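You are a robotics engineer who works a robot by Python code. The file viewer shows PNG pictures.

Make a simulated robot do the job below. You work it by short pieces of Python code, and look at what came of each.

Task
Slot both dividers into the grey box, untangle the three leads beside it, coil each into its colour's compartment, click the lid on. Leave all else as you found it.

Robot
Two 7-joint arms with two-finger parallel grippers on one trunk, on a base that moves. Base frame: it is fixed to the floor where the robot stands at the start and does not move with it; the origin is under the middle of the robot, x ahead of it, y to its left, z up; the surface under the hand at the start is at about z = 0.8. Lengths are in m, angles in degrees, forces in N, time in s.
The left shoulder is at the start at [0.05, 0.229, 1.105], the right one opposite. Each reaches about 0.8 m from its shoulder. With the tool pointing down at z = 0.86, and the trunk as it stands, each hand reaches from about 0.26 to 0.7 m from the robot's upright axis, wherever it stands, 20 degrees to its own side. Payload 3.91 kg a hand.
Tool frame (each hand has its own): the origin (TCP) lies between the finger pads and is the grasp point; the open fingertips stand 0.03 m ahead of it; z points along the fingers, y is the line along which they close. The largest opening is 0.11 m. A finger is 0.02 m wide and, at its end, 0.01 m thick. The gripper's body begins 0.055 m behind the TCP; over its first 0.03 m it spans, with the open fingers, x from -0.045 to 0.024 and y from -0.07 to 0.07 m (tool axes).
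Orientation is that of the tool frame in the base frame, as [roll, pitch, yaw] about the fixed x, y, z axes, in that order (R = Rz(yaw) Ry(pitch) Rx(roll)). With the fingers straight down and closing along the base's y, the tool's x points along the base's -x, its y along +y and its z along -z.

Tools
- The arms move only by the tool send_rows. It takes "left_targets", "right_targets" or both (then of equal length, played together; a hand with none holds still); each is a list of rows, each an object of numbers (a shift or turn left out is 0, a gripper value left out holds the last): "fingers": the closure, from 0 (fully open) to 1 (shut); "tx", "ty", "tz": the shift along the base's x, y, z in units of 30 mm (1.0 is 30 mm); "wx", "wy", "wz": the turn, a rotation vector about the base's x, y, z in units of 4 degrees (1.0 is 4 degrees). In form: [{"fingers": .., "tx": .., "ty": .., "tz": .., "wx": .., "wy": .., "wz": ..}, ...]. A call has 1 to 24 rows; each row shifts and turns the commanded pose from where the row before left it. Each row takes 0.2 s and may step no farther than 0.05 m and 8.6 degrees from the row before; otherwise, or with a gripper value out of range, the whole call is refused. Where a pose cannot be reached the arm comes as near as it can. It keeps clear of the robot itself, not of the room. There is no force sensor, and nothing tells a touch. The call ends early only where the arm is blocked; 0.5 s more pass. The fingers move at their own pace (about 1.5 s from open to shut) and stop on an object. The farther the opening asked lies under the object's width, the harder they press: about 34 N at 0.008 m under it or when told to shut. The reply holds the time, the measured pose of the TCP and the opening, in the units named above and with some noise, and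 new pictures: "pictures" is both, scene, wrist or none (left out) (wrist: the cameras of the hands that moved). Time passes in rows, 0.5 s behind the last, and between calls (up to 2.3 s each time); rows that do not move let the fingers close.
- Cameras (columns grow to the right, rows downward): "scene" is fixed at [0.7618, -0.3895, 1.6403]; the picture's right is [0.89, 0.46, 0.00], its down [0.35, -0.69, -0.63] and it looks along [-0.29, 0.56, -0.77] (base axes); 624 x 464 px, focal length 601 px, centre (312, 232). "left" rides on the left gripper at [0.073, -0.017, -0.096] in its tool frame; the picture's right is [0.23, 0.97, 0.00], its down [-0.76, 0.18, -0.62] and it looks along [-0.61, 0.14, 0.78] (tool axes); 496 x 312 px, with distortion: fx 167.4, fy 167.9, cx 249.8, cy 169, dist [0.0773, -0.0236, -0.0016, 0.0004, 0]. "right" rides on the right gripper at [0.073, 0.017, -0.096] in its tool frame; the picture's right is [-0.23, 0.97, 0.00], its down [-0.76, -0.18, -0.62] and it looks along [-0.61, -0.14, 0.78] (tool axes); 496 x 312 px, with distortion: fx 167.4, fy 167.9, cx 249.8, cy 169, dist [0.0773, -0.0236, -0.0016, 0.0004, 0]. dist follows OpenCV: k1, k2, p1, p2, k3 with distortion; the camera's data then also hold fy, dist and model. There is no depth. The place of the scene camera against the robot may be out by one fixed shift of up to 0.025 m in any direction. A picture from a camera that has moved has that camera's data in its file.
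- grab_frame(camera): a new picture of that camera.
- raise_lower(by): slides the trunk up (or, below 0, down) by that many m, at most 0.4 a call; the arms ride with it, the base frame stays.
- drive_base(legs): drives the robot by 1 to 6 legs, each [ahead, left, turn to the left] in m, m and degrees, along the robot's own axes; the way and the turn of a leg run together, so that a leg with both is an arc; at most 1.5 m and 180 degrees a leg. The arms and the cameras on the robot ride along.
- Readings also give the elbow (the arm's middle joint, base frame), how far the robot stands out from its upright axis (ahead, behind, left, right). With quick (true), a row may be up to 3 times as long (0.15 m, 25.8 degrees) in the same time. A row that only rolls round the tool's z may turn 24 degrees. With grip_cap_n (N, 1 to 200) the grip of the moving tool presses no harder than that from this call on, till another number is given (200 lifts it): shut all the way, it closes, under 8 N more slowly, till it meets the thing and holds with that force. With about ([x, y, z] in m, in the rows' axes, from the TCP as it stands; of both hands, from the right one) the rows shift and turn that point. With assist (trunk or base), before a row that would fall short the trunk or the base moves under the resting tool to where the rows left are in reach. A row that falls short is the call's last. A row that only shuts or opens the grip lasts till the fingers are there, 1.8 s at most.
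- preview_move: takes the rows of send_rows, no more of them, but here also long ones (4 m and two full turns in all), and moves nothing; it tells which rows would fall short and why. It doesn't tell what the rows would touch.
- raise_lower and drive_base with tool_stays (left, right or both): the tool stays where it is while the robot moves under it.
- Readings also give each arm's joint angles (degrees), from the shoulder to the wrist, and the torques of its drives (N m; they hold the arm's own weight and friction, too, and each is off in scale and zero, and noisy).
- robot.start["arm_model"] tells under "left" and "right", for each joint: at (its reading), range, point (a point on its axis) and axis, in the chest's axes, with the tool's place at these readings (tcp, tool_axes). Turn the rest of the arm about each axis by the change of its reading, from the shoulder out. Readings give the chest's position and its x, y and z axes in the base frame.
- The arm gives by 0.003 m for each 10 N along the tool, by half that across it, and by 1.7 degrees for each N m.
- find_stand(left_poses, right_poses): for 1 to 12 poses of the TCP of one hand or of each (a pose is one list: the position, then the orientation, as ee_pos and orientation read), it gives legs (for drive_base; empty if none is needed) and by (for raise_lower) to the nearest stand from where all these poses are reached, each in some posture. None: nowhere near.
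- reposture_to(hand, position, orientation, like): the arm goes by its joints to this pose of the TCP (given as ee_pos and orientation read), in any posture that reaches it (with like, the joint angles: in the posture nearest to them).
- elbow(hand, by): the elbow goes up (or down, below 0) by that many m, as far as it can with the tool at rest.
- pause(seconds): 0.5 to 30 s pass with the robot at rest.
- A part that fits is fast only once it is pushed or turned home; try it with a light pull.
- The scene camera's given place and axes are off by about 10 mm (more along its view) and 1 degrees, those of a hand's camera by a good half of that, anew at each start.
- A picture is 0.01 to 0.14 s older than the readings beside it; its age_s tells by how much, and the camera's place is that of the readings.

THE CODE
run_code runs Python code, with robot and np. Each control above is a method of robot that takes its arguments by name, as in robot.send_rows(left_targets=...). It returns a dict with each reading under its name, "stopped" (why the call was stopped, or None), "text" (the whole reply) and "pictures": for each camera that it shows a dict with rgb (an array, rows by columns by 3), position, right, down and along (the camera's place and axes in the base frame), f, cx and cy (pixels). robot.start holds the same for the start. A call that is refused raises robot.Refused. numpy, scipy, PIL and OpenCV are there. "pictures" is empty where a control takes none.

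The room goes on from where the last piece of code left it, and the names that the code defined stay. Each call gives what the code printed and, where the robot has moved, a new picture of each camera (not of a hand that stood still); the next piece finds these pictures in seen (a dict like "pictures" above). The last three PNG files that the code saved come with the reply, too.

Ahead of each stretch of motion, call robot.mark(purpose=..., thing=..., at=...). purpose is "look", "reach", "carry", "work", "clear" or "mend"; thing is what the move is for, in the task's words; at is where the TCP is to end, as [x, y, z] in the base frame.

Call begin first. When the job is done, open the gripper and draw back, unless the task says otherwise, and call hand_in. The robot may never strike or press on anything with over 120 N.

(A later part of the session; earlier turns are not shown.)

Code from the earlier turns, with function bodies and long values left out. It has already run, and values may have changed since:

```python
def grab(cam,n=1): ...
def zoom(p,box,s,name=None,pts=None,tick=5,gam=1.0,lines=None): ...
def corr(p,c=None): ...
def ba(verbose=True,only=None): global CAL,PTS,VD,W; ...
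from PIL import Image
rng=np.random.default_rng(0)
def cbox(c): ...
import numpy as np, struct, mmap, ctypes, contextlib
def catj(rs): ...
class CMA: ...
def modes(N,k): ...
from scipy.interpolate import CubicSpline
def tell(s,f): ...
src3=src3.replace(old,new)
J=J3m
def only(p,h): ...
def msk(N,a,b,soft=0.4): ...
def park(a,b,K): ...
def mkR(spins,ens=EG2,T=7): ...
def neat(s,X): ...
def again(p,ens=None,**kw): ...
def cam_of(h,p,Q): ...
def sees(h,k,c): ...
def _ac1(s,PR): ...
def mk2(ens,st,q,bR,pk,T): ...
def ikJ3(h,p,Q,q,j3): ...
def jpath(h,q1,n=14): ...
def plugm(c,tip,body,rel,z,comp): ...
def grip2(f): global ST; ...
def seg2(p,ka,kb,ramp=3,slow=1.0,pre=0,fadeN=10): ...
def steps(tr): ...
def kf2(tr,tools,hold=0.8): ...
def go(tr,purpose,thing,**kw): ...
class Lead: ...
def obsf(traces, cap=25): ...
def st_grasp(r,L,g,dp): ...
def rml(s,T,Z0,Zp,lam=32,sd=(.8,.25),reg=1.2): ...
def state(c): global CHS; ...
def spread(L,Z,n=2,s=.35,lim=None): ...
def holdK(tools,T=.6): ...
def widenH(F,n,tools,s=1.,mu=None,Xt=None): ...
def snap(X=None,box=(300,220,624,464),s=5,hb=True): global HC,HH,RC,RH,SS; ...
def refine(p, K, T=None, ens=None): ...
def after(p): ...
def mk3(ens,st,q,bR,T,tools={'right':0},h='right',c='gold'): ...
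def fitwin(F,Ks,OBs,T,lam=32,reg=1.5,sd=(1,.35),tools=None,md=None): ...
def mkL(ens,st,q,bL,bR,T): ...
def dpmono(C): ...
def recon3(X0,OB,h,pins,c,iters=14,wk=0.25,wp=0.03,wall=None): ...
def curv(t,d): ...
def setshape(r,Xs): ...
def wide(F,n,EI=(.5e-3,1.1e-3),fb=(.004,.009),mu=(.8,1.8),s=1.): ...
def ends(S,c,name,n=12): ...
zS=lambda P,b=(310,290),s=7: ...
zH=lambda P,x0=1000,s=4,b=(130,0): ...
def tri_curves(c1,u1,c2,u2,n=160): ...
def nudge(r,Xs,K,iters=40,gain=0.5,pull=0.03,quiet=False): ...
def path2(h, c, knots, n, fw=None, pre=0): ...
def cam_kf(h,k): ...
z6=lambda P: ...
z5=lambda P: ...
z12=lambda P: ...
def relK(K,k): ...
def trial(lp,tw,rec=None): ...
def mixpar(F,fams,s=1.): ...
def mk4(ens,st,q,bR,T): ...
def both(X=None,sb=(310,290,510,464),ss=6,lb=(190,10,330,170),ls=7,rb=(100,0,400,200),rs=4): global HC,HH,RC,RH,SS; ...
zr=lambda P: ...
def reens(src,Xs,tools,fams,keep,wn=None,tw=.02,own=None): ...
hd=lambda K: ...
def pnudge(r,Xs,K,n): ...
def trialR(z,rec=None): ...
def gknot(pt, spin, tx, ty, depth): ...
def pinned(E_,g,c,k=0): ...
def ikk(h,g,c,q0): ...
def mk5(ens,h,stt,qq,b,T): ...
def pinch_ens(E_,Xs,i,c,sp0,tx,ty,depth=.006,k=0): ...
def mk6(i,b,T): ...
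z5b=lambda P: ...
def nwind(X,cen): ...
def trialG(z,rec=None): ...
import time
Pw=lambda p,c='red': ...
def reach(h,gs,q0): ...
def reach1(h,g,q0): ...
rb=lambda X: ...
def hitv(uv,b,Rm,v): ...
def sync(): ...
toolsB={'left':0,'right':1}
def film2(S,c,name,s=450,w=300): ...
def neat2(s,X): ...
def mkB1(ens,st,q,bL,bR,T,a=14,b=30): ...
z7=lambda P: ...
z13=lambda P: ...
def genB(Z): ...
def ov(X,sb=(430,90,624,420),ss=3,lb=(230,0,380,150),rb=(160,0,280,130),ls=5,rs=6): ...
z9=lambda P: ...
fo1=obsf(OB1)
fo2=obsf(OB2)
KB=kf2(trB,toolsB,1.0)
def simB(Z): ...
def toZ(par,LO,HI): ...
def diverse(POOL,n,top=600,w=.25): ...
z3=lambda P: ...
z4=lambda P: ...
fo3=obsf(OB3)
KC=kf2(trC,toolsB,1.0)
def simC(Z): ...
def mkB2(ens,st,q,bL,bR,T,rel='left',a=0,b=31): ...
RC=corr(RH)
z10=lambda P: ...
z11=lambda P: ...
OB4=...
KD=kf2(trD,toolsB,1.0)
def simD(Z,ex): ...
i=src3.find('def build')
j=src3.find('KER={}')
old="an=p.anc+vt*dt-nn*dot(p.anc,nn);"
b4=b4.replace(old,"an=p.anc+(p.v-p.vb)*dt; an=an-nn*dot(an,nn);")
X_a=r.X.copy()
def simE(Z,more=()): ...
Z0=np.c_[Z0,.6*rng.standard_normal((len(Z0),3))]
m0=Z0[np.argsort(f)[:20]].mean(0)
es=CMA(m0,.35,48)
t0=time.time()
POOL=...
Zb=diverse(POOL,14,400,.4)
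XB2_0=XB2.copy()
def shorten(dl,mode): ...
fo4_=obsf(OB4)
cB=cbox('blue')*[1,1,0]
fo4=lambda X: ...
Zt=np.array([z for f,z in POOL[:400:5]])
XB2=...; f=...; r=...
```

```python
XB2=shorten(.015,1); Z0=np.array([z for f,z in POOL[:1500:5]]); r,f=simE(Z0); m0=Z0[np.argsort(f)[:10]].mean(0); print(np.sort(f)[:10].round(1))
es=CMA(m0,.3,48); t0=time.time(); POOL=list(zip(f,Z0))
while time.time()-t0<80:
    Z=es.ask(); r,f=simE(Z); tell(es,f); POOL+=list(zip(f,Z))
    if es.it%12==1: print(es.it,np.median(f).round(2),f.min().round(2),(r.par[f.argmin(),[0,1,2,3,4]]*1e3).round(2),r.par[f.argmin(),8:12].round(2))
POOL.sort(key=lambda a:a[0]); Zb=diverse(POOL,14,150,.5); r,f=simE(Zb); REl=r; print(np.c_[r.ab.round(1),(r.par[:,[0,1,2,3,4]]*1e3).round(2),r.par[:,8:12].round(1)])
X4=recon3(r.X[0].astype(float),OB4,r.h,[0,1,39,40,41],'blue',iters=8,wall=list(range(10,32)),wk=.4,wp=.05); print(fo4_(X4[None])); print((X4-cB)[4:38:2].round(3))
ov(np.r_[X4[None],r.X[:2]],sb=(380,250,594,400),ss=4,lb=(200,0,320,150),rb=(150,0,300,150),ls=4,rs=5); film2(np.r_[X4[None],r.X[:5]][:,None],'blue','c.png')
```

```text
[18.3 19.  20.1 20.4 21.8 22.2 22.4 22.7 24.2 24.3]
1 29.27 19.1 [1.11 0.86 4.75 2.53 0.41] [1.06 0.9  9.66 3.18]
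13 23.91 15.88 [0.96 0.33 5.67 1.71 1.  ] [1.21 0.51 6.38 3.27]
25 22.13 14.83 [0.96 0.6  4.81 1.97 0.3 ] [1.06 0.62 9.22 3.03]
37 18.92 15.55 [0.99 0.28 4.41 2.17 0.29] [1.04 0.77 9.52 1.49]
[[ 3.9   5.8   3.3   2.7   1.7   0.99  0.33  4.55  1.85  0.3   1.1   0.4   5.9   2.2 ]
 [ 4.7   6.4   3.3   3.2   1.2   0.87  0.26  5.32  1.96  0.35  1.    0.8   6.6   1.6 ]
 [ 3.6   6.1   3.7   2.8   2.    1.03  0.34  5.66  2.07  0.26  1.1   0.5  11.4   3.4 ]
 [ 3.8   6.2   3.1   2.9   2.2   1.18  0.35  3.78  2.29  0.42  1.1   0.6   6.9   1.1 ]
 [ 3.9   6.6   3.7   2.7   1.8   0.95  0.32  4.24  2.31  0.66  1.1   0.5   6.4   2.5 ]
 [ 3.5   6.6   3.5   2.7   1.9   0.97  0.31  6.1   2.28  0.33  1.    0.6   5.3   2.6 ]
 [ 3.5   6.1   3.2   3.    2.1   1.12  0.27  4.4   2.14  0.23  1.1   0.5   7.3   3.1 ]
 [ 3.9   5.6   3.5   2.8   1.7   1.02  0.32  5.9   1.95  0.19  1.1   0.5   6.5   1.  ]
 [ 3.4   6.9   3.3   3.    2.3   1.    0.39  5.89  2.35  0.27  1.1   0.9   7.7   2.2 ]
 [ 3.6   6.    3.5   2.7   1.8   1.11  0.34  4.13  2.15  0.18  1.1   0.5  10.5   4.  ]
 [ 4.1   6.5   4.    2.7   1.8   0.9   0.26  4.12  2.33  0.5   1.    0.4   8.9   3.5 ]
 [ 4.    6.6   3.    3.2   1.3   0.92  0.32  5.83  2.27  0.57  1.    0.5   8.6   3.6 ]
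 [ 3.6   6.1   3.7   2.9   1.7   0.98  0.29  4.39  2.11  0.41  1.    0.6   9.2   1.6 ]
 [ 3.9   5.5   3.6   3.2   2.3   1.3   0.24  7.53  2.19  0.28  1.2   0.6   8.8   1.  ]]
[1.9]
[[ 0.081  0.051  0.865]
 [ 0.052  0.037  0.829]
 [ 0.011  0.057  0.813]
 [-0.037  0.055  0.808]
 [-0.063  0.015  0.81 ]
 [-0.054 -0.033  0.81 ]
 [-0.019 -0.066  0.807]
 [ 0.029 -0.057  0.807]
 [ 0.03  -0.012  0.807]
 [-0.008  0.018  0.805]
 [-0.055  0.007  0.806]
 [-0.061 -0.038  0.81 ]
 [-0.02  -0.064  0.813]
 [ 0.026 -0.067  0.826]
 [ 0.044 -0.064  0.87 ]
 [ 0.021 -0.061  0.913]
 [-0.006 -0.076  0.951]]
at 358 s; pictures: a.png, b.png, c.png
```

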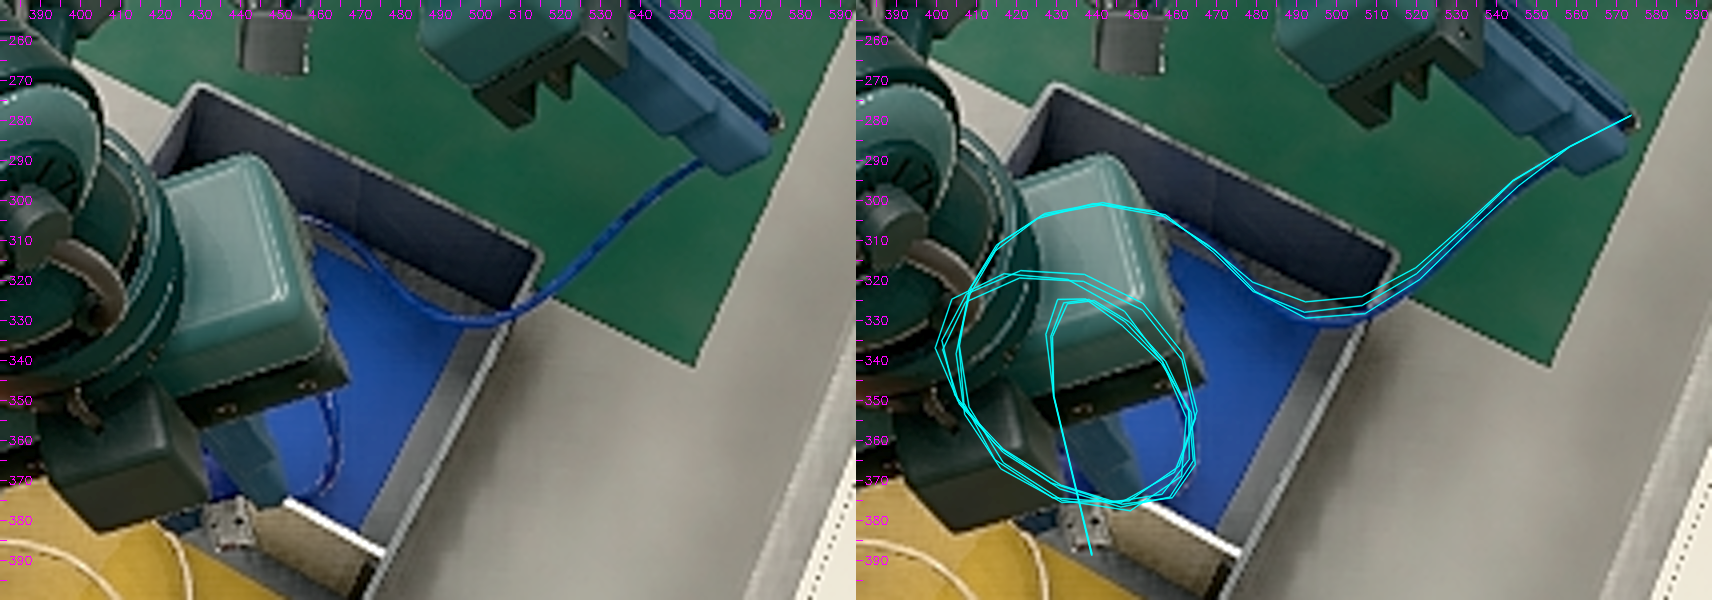

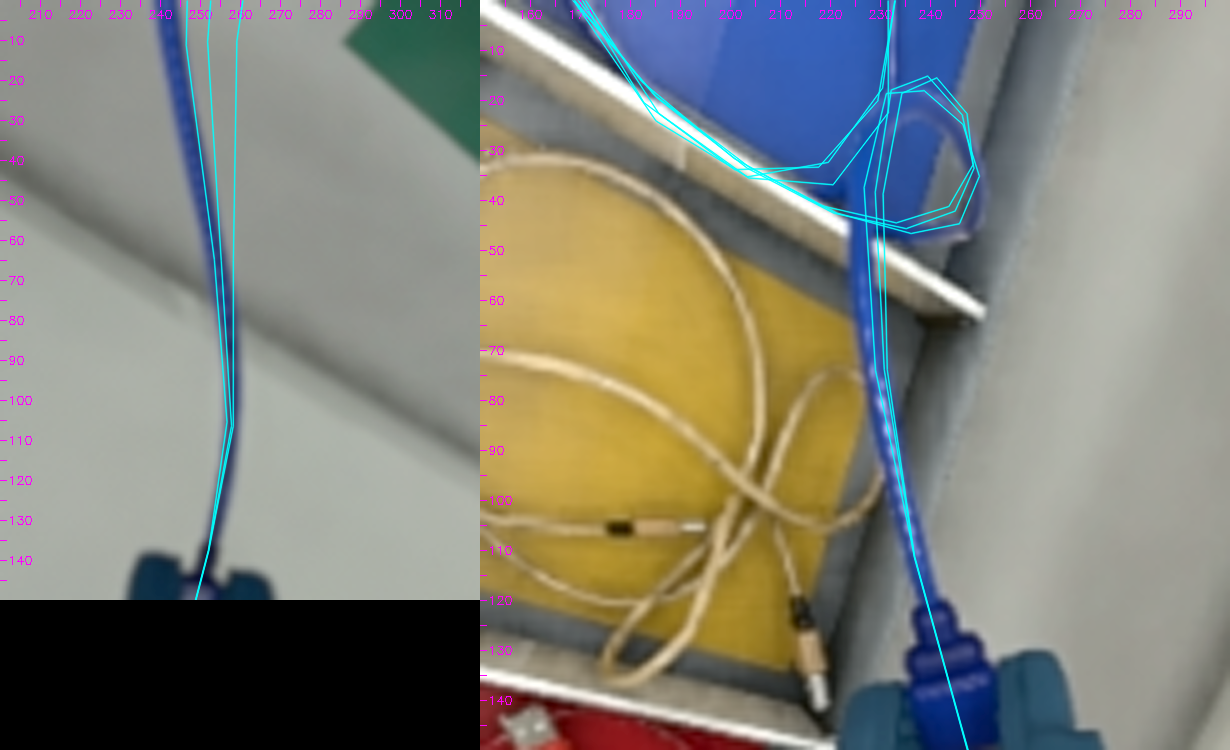

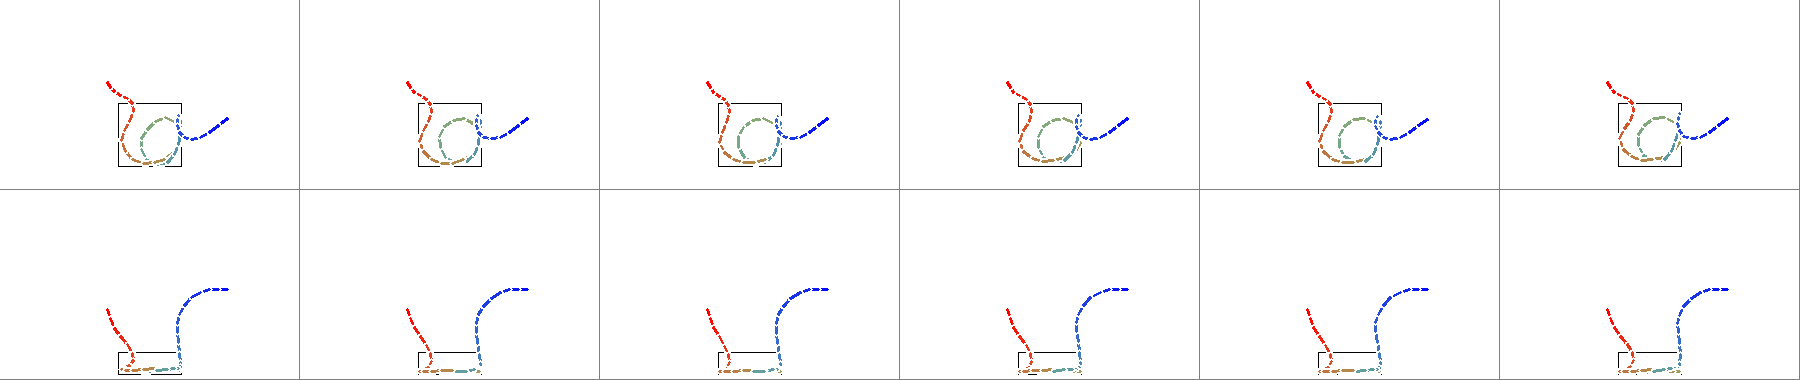

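```python
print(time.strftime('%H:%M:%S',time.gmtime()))
def vary(r,n,s=1.):
    r=r.pick(np.arange(n)%len(r.S)); par=r.par.copy(); e=lambda a:np.exp(s*a*rng.standard_normal(n))
    par[:,0]*=e(.15); par[:,1]*=e(.6); par[:,3]*=e(.25); par[:,4]*=e(.7); par[:,8]*=e(.15); par[:,9]*=e(.4); par[:,7]*=e(.3); r.setpar(par)
    r.n('Oi')[:,:r.N-1,0]+=.02*s*rng.standard_normal((n,10))@modes(r.N,10); r.n('Oi')[:,:r.N-1,1]+=.012*s*rng.standard_normal((n,10))@modes(r.N,10); return r
Ev=vary(REl,40); Ev.run(*holdK(toolsB,1.0)); e=fo4(Ev.X); ix=np.argsort(e)[:24:2]; print(e[ix].round(1))
E7=catj([REl.pick([0,3,6,13]),Ev.pick(ix)]); st,q=state('blue'); print(st)
bL=[[.07,.075,.925,-20,46,2],[.045,.04,.90,-60,32,-8],[.04,.005,.875,-105,18,-12],[.025,-.015,.845,-140,8,-12]]
bR=[[.02,-.175,1.0,-60,25,17],[.03,-.19,.98,-64,28,17],[.04,-.2,.96,-70,32,20],[.05,-.2,.95,-70,36,22]]
pe=mkB2(E7,st,q,bL,bR,5.6); pe.ws=3; pe.rn=.04; pe.show(); ends(pe.S[-1,0],'blue','a.png'); pe.opt(140,48,2,(.9,.4)); film2(pe.S[1:,0,:4],'blue','b.png'); ends(pe.S[-1,0],'blue','c.png')
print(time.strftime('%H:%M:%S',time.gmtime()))
```

```text
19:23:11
[2.6 2.7 2.7 2.7 2.7 2.8 2.8 2.8 2.9 2.9 2.9 3. ]
{'left': array([ 0.089,  0.088,  0.948, 14.543, 55.901,  9.096]), 'right': array([  0.013,  -0.163,   1.013, -57.707,  20.934,  16.237])}
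f 1.42 arm 0.24 out [0 2 2 2 0 0 4 2 0 1 0 0 0 3 0 0] wind [2.  2.  2.  2.  2.  2.  1.9 2.  2.  2.  2.  2. ] turn [1.8 1.8 1.8 1.8 1.8 1.8 1.5 1.8 1.8 1.8 1.7 1.7]
left E 0.0000 cl -0.001 qend [  89.   28. -109.   80.   95.  -56.  -83.]
[[   0.089    0.088    0.948   15.      56.       9.   ]
 [   0.07     0.075    0.925  -20.      46.       2.   ]
 [   0.045    0.04     0.9    -60.      32.      -8.   ]
 [   0.04     0.005    0.875 -105.      18.     -12.   ]
 [   0.025   -0.015    0.845 -140.       8.     -12.   ]]
right E 0.0000 cl 0.042 qend [ 82.  37. -87.  98.  58. -53. 134.]
[[  0.013  -0.163   1.013 -58.     21.     16.   ]
 [  0.02   -0.175   1.    -60.     25.     17.   ]
 [  0.03   -0.19    0.98  -64.     28.     17.   ]
 [  0.04   -0.2     0.96  -70.     32.     20.   ]
 [  0.05   -0.2     0.95  -70.     36.     22.   ]]
gap 0.071
it 93 med 2.95 -> 0.55
f 0.40 arm 0.27 out [0 0 0 0 0 0 0 0 0 0 0 0 0 0 0 0] wind [2.2 2.3 2.2 2.2 2.3 2.2 2.2 2.2 2.2 2.2 2.2 2.3] turn [2.1 2.1 2.1 2.1 2.1 2.1 2.1 2.1 2.1 2.1 2.1 2.1]
left E 0.0001 cl 0.009 qend [  88.   34. -109.   86.  105.  -47.  -53.]
[[   0.089    0.088    0.948   15.      56.       9.   ]
 [   0.057    0.079    0.936  -12.      52.      10.   ]
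 [   0.023    0.038    0.915  -49.      48.       7.   ]
 [  -0.       0.005    0.899  -83.      30.     -12.   ]
 [  -0.003   -0.028    0.851 -103.       6.     -26.   ]]
right E 0.0001 cl 0.022 qend [ 68.  23. -82.  89.  24. -47. 140.]
[[  0.013  -0.163   1.013 -58.     21.     16.   ]
 [ -0.002  -0.217   1.015 -73.     27.     10.   ]
 [  0.038  -0.277   0.989 -93.     40.      4.   ]
 [  0.062  -0.232   0.962 -87.     47.     18.   ]
 [  0.088  -0.124   0.915 -62.     52.     26.   ]]
gap 0.015
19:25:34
at 358 s; pictures: a.png, b.png, c.png
```

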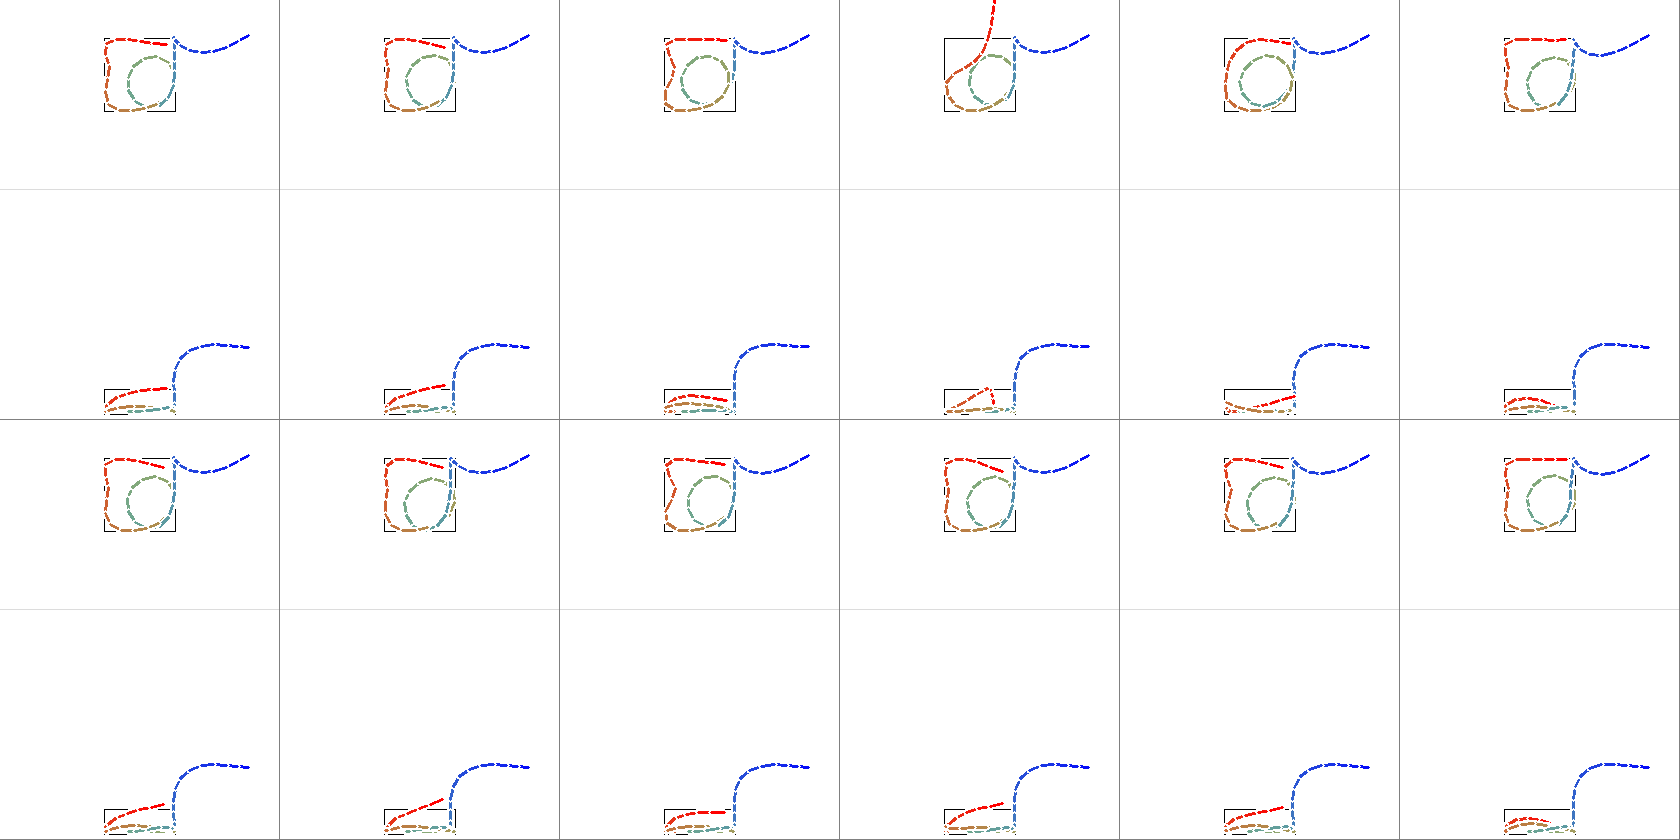

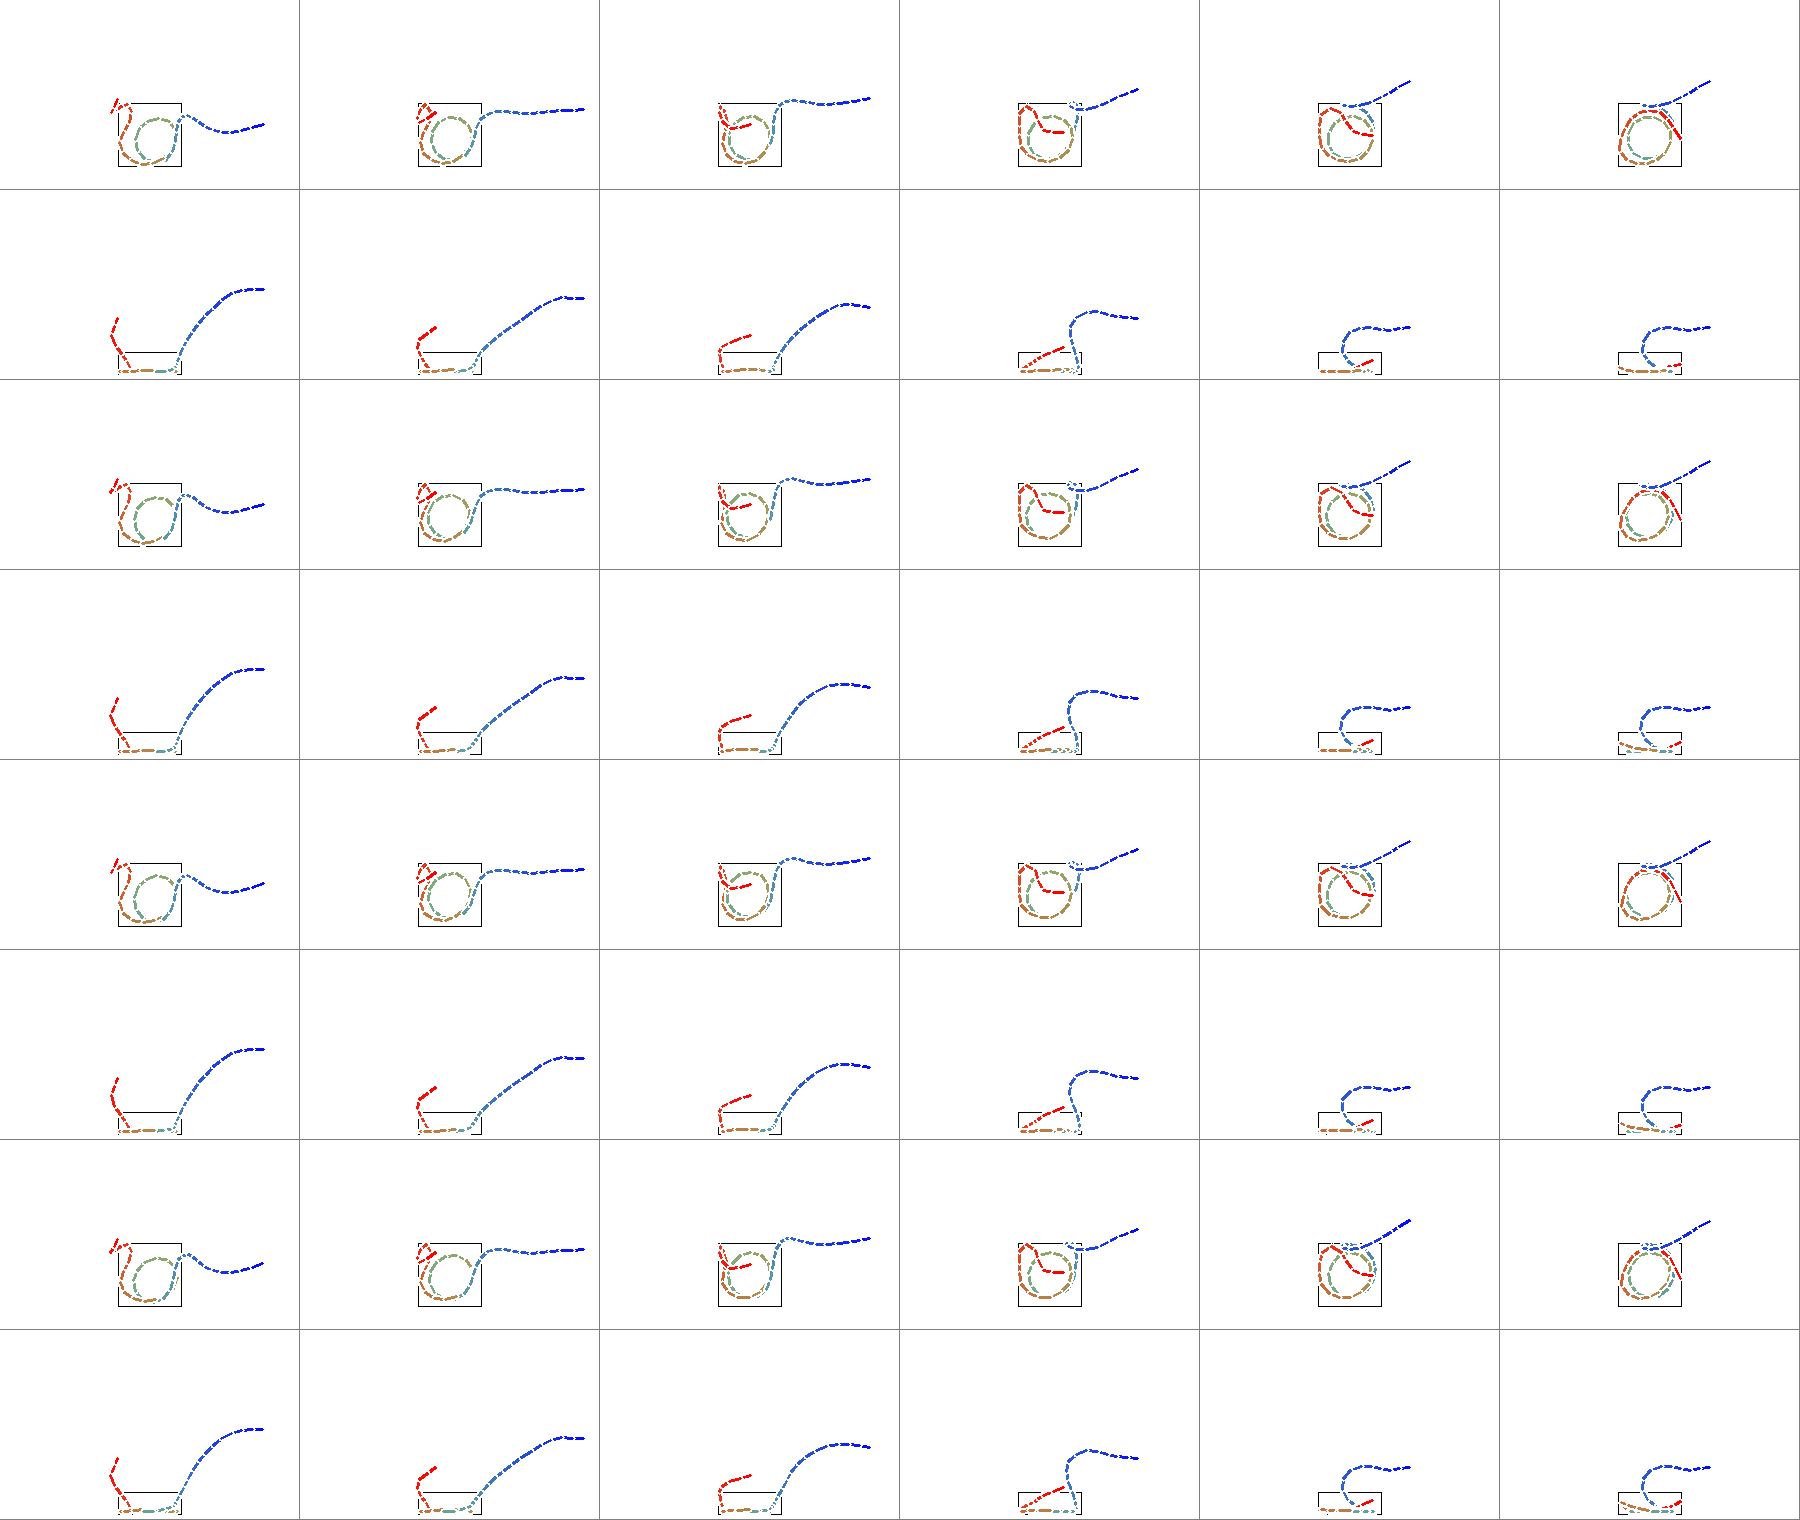

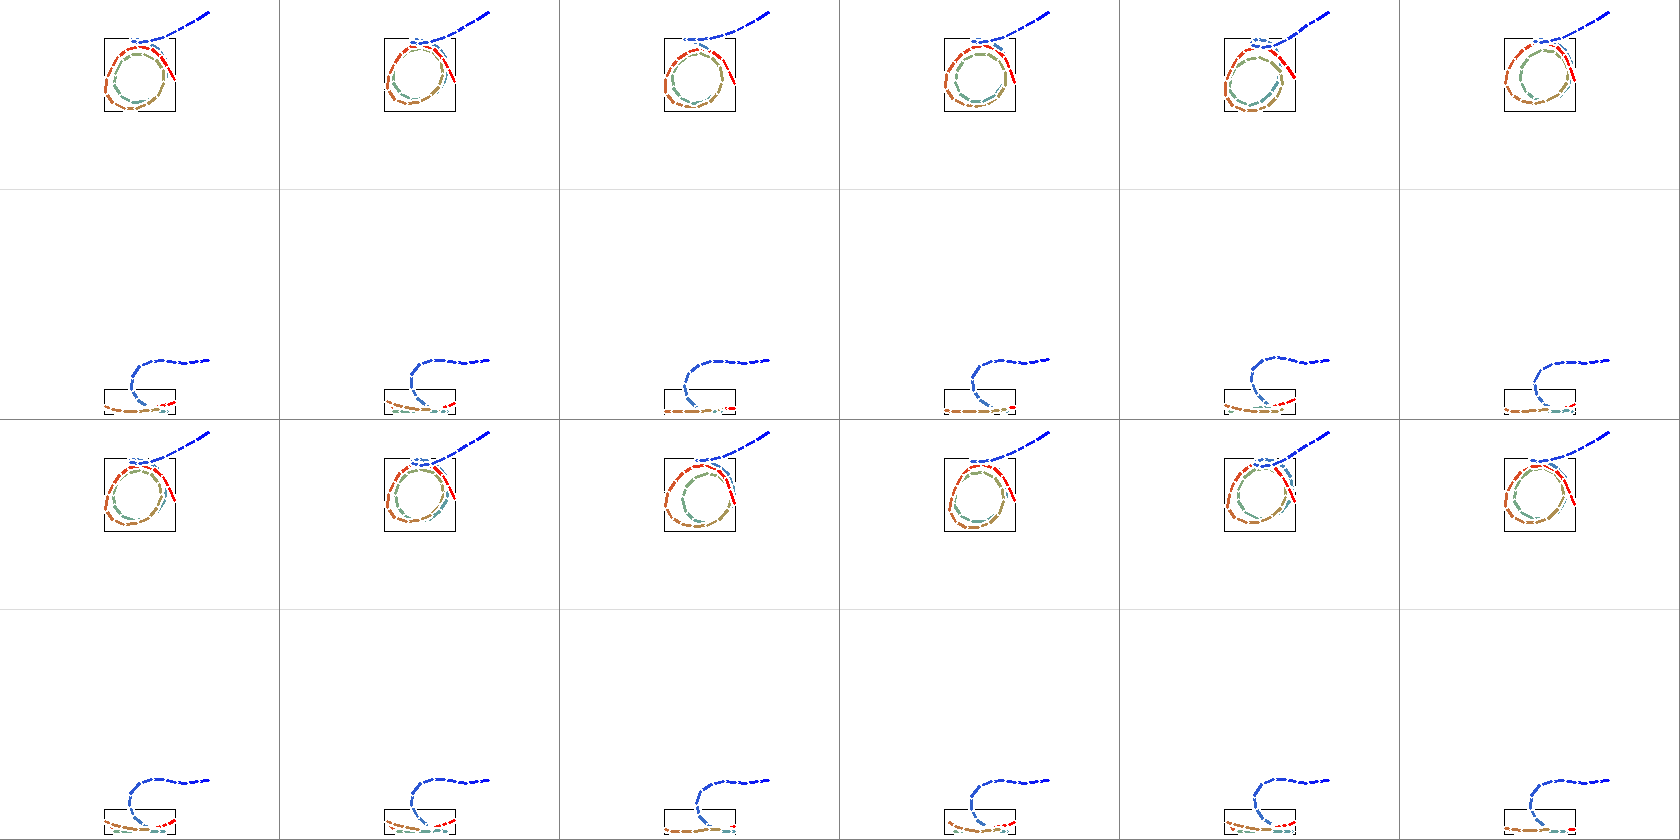

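```python
ke=int(pe.n*.56); trE=seg2(pe,0,ke,slow=1.1)
if go(trE,'work','blue lead'):
    KE=kf2(trE,toolsB,1.0); E8=E7.pick(range(len(E7.S))); E8.run(*KE)
    both(None); ov(E8.X[:4],sb=(380,250,574,440),ss=4,lb=(150,0,400,170),rb=(100,0,400,170),ls=3,rs=3)
```

```text
19 rows: every row is in reach
{'left': (np.float64(0.009), np.float64(5.4), 19), 'right': (np.float64(0.013), np.float64(3.7), 19)}
t 362.6 stopped None
left [0.7595, 0.127, 0.9128] [139.4, 23.0, 113.0] open 0.0084 err mm [-0.7 -1.   1.1] deg [-0.1 -0.2 -0.1]
   J [102.7, 34.0, -123.4, 110.7, 39.0, -62.4, 46.6] T [13.44, -0.24, 5.92, -0.85, -0.71, -0.11, 0.05] elb [0.5553, 0.3887, 1.1864]
right [0.7584, -0.1786, 0.985] [137.3, -4.3, 87.2] open 0.0151 err mm [0.2 0.2 2. ] deg [-0.3  0.   0.2]
   J [93.7, 43.1, -97.4, 105.9, 52.5, -62.7, 162.7] T [11.75, -1.22, 9.57, -1.84, -0.92, 0.51, 0.12] elb [0.4478, -0.4227, 1.1513]
at 363 s; pictures: scene, right, left, c.png, a.png, b.png
```

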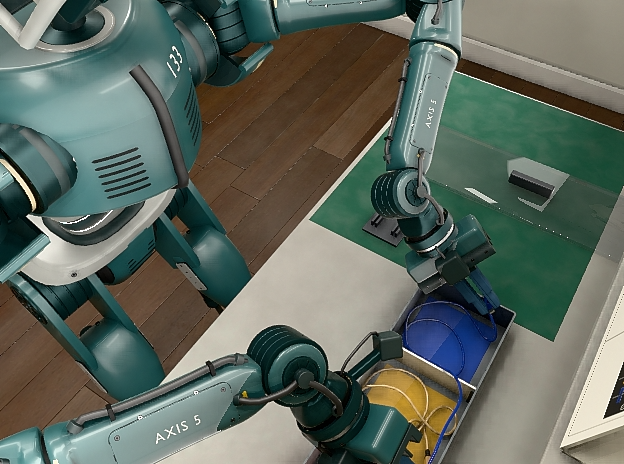

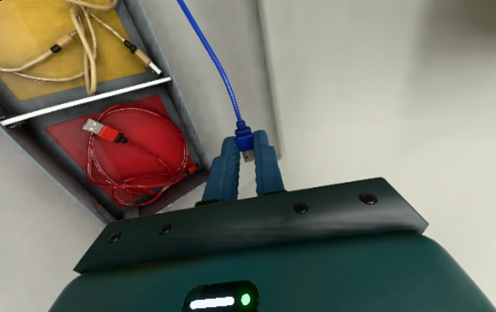

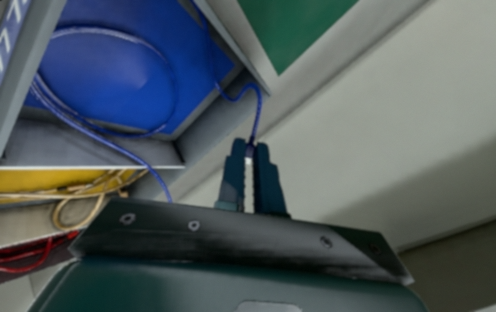

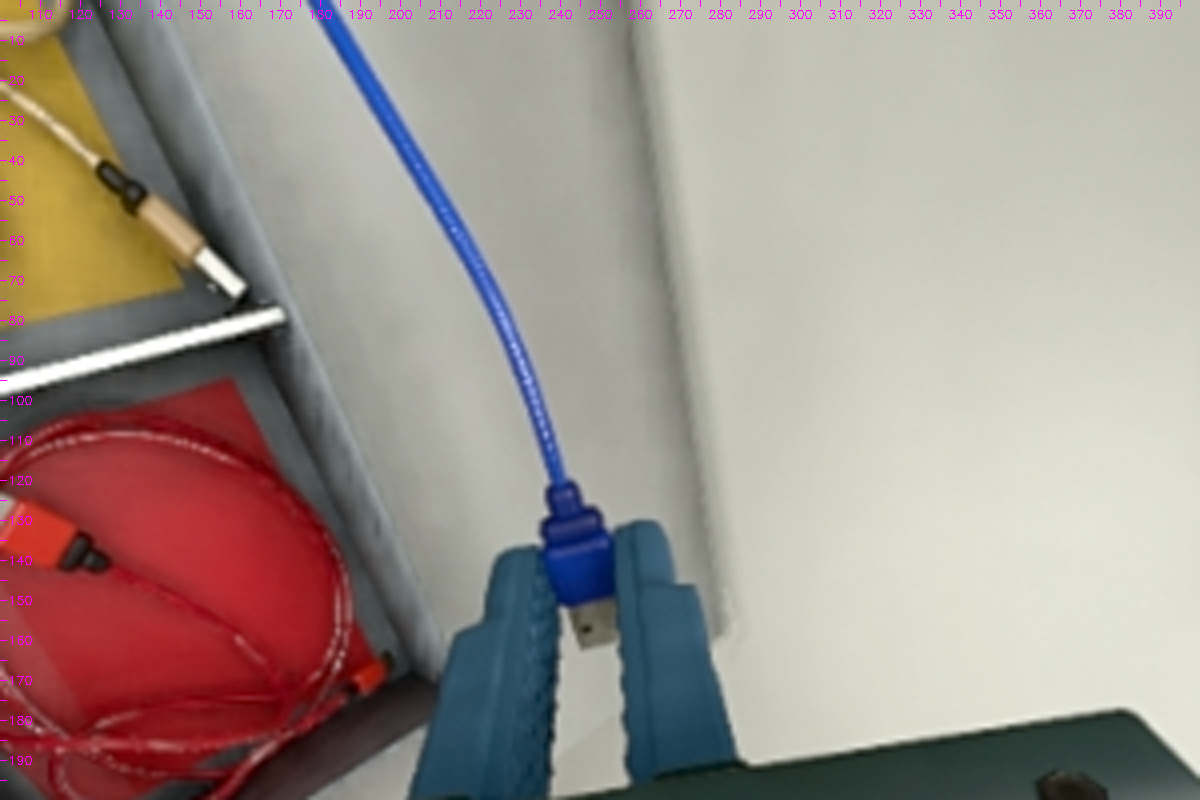

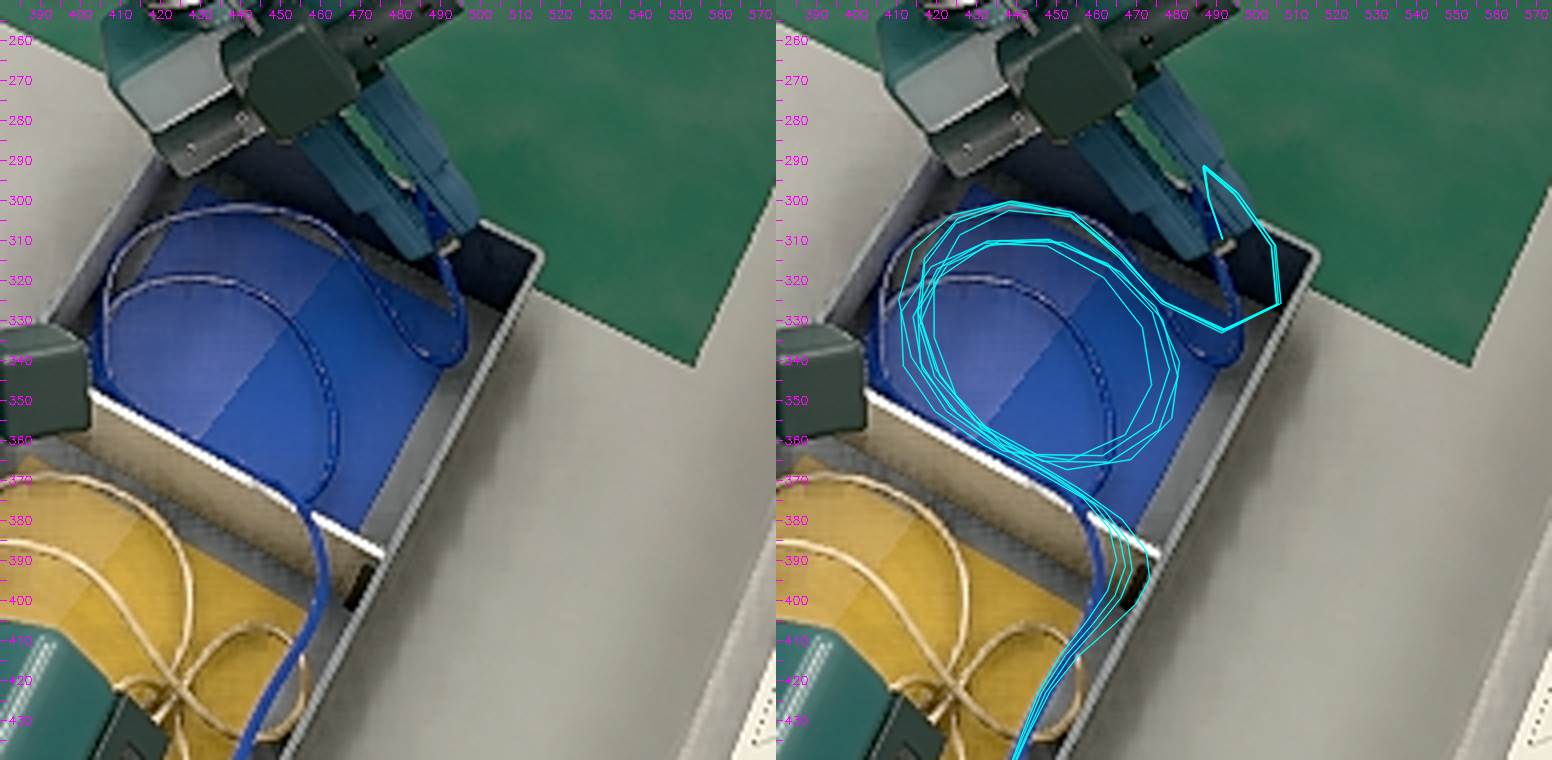

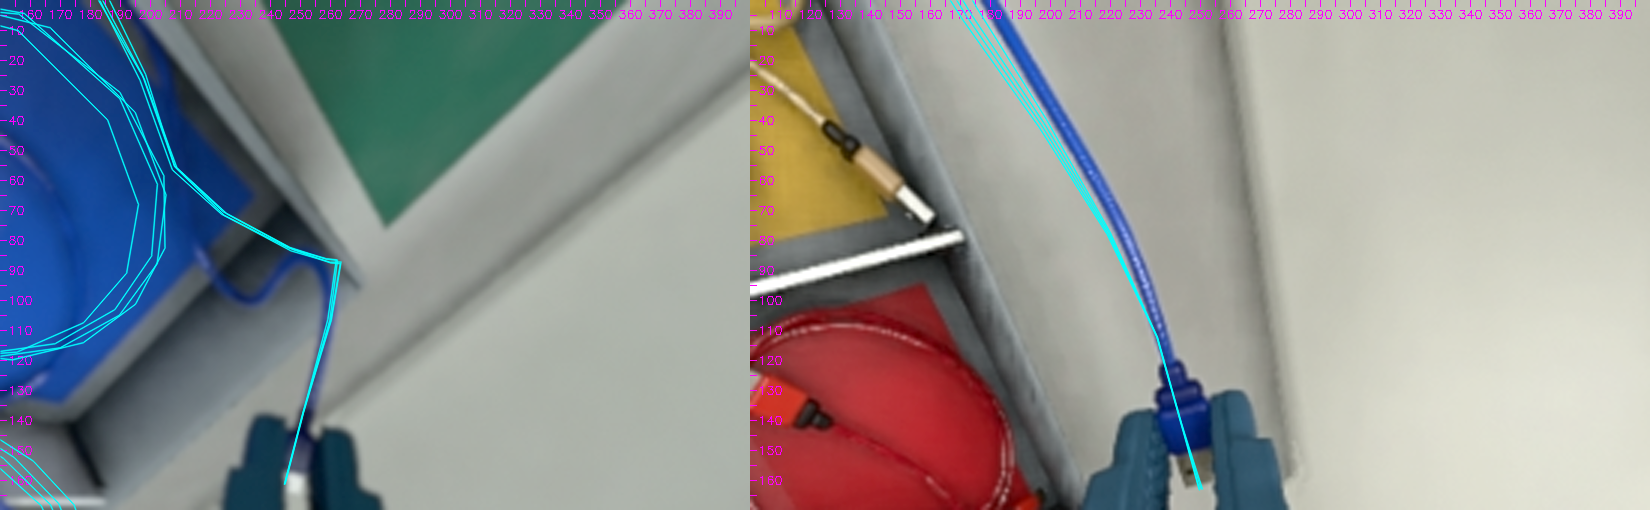

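```python
SS=grab('scene',6); HH=grab('left',6); HC=corr(HH)
Image.fromarray(zoom(HH,(10,0,290,215),5,gam=.55,tick=10)).save('a.png'); Image.fromarray(zoom(SS,(395,280,515,410),8,gam=.55)).save('b.png')
```

```text
at 363 s; pictures: a.png, b.png
```

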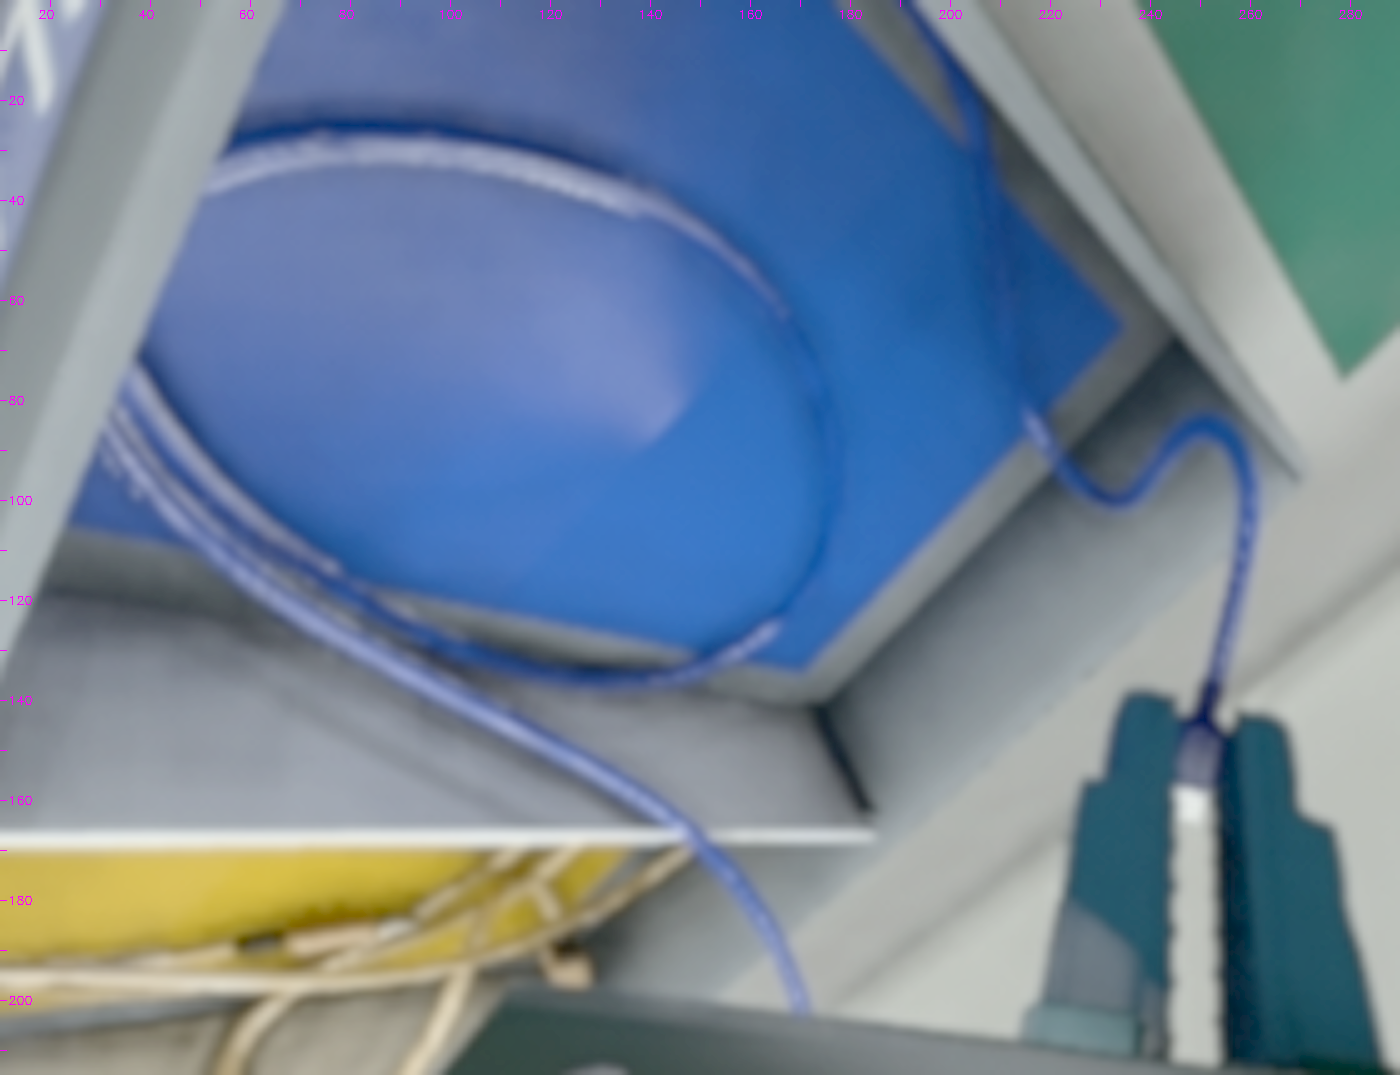

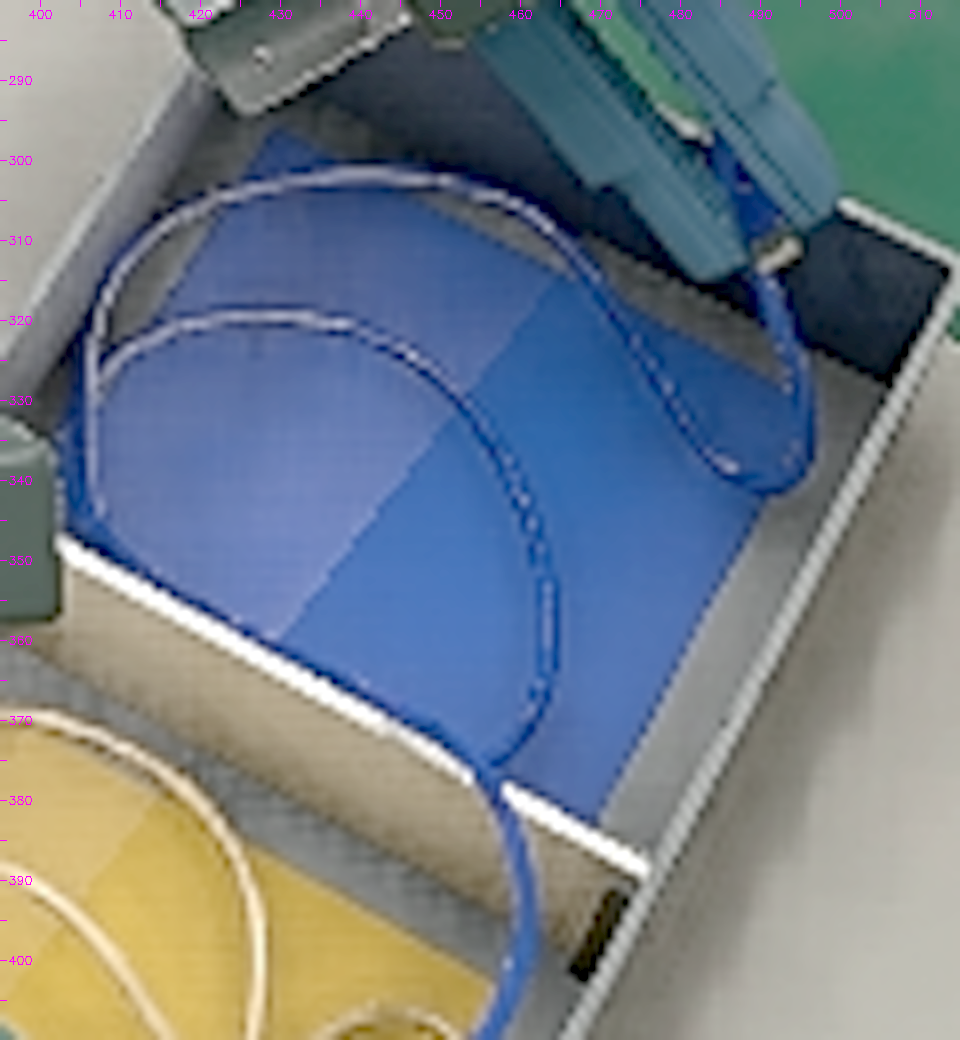

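```python
z8=lambda P:zS(P,(395,280),8); z5=lambda P:zS(P,(10,0),5)
sA=z8([(765,285),(790,345),(803,410),(797,468),(765,483),(720,458),(675,405),(635,335),(590,270),(530,212),(450,183),(370,173),(280,183),(195,207),(130,255),(98,320),(92,400),(93,480)])
sB=z8([(505,757),(540,705),(548,630),(538,545),(505,460),(455,390),(390,340),(310,318),(230,317),(160,337),(105,378),(75,430),(80,510)])
sC=z8([(150,575),(280,640),(400,712),(470,765),(505,820),(525,890),(520,960),(490,1030)])+zS([(295,660),(262,715),(240,755)],(380,250),4)
lA=z5([(1210,700),(1235,590),(1247,500),(1235,445),(1205,425),(1170,450),(1145,485),(1115,498),(1070,472),(1030,415),(1003,310),(992,200),(968,110),(915,10)])
lB=z5([(145,375),(220,480),(320,570),(430,640),(540,677),(650,677),(750,645),(810,580),(830,480),(820,390),(780,305),(710,235),(620,195),(500,155),(380,140),(290,150),(215,175)])
lC=z5([(115,420),(190,520),(290,600),(400,670),(520,735),(630,790),(700,845),(765,920),(803,1005)])
rA=z4([(560,480),(535,400),(505,325),(460,240),(400,140),(360,75),(320,5)])
OB5=[(W['S'],sA,(1,15),1),(W['S'],sB,(15,28),1),(W['S'],sC,(26,38),.8),(HC,lA,(0,10),1),(HC,lB,(12,26),1),(HC,lC,(25,35),1),(RC,rA,(34,40),.6)]
fo5=obsf(OB5)
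for mu in (1.1,1.6,2.2,3,4.5):
    r=REl.pick(range(8)); par=r.par.copy(); par[:,8]=mu; r.setpar(par); r.run(*KE); print(mu,fo5(r.X).round(1))
    if mu==2.2: Rm=r
X5=recon3(Rm.X[fo5(Rm.X).argmin()].astype(float),OB5,Rm.h,[0,1,39,40,41],'blue',iters=10,wall=list(range(4,30)),wk=.25,wp=.03); print(fo5(X5[None])); print((X5-cB)[0:36].round(3).T)
ov(np.r_[X5[None],Rm.X[:1]],sb=(390,280,530,440),ss=5,lb=(10,0,290,215),rb=(150,0,300,150),ls=4,rs=4); film2(np.r_[X5[None],Rm.X[:5]][:,None],'blue','c.png')
```

```text
1.1 [6.6 5.9 7.8 7.9 7.3 7.3 8.  7.2]
1.6 [4.  4.9 5.1 5.3 4.7 4.8 5.5 4.5]
2.2 [3.8 4.3 4.  4.2 3.7 3.7 4.4 3.6]
3 [3.7 4.2 4.  4.2 3.7 3.7 4.1 3.5]
4.5 [3.8 4.4 4.1 4.  4.2 3.9 4.2 3.8]
[1.851]
[[ 0.041  0.03   0.019  0.028  0.043  0.059  0.052  0.03   0.01  -0.014 -0.036 -0.054 -0.066 -0.064 -0.053 -0.036 -0.016  0.008  0.031  0.039  0.031  0.017 -0.004 -0.029 -0.049 -0.06  -0.052 -0.034
  -0.012  0.009  0.029  0.045  0.054  0.058  0.06   0.061]
 [ 0.021  0.041  0.061  0.065  0.049  0.036  0.033  0.046  0.06   0.066  0.056  0.039  0.017 -0.007 -0.029 -0.047 -0.061 -0.066 -0.056 -0.033 -0.009  0.011  0.023  0.021  0.007 -0.015 -0.038 -0.052
  -0.058 -0.063 -0.072 -0.085 -0.101 -0.121 -0.141 -0.16 ]
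 [ 0.897  0.888  0.878  0.855  0.843  0.83   0.806  0.804  0.804  0.804  0.806  0.807  0.808  0.808  0.807  0.806  0.807  0.808  0.808  0.808  0.807  0.805  0.804  0.805  0.805  0.804  0.807  0.815
   0.826  0.837  0.849  0.863  0.878  0.893  0.907  0.922]]
at 363 s; pictures: a.png, b.png, c.png
```

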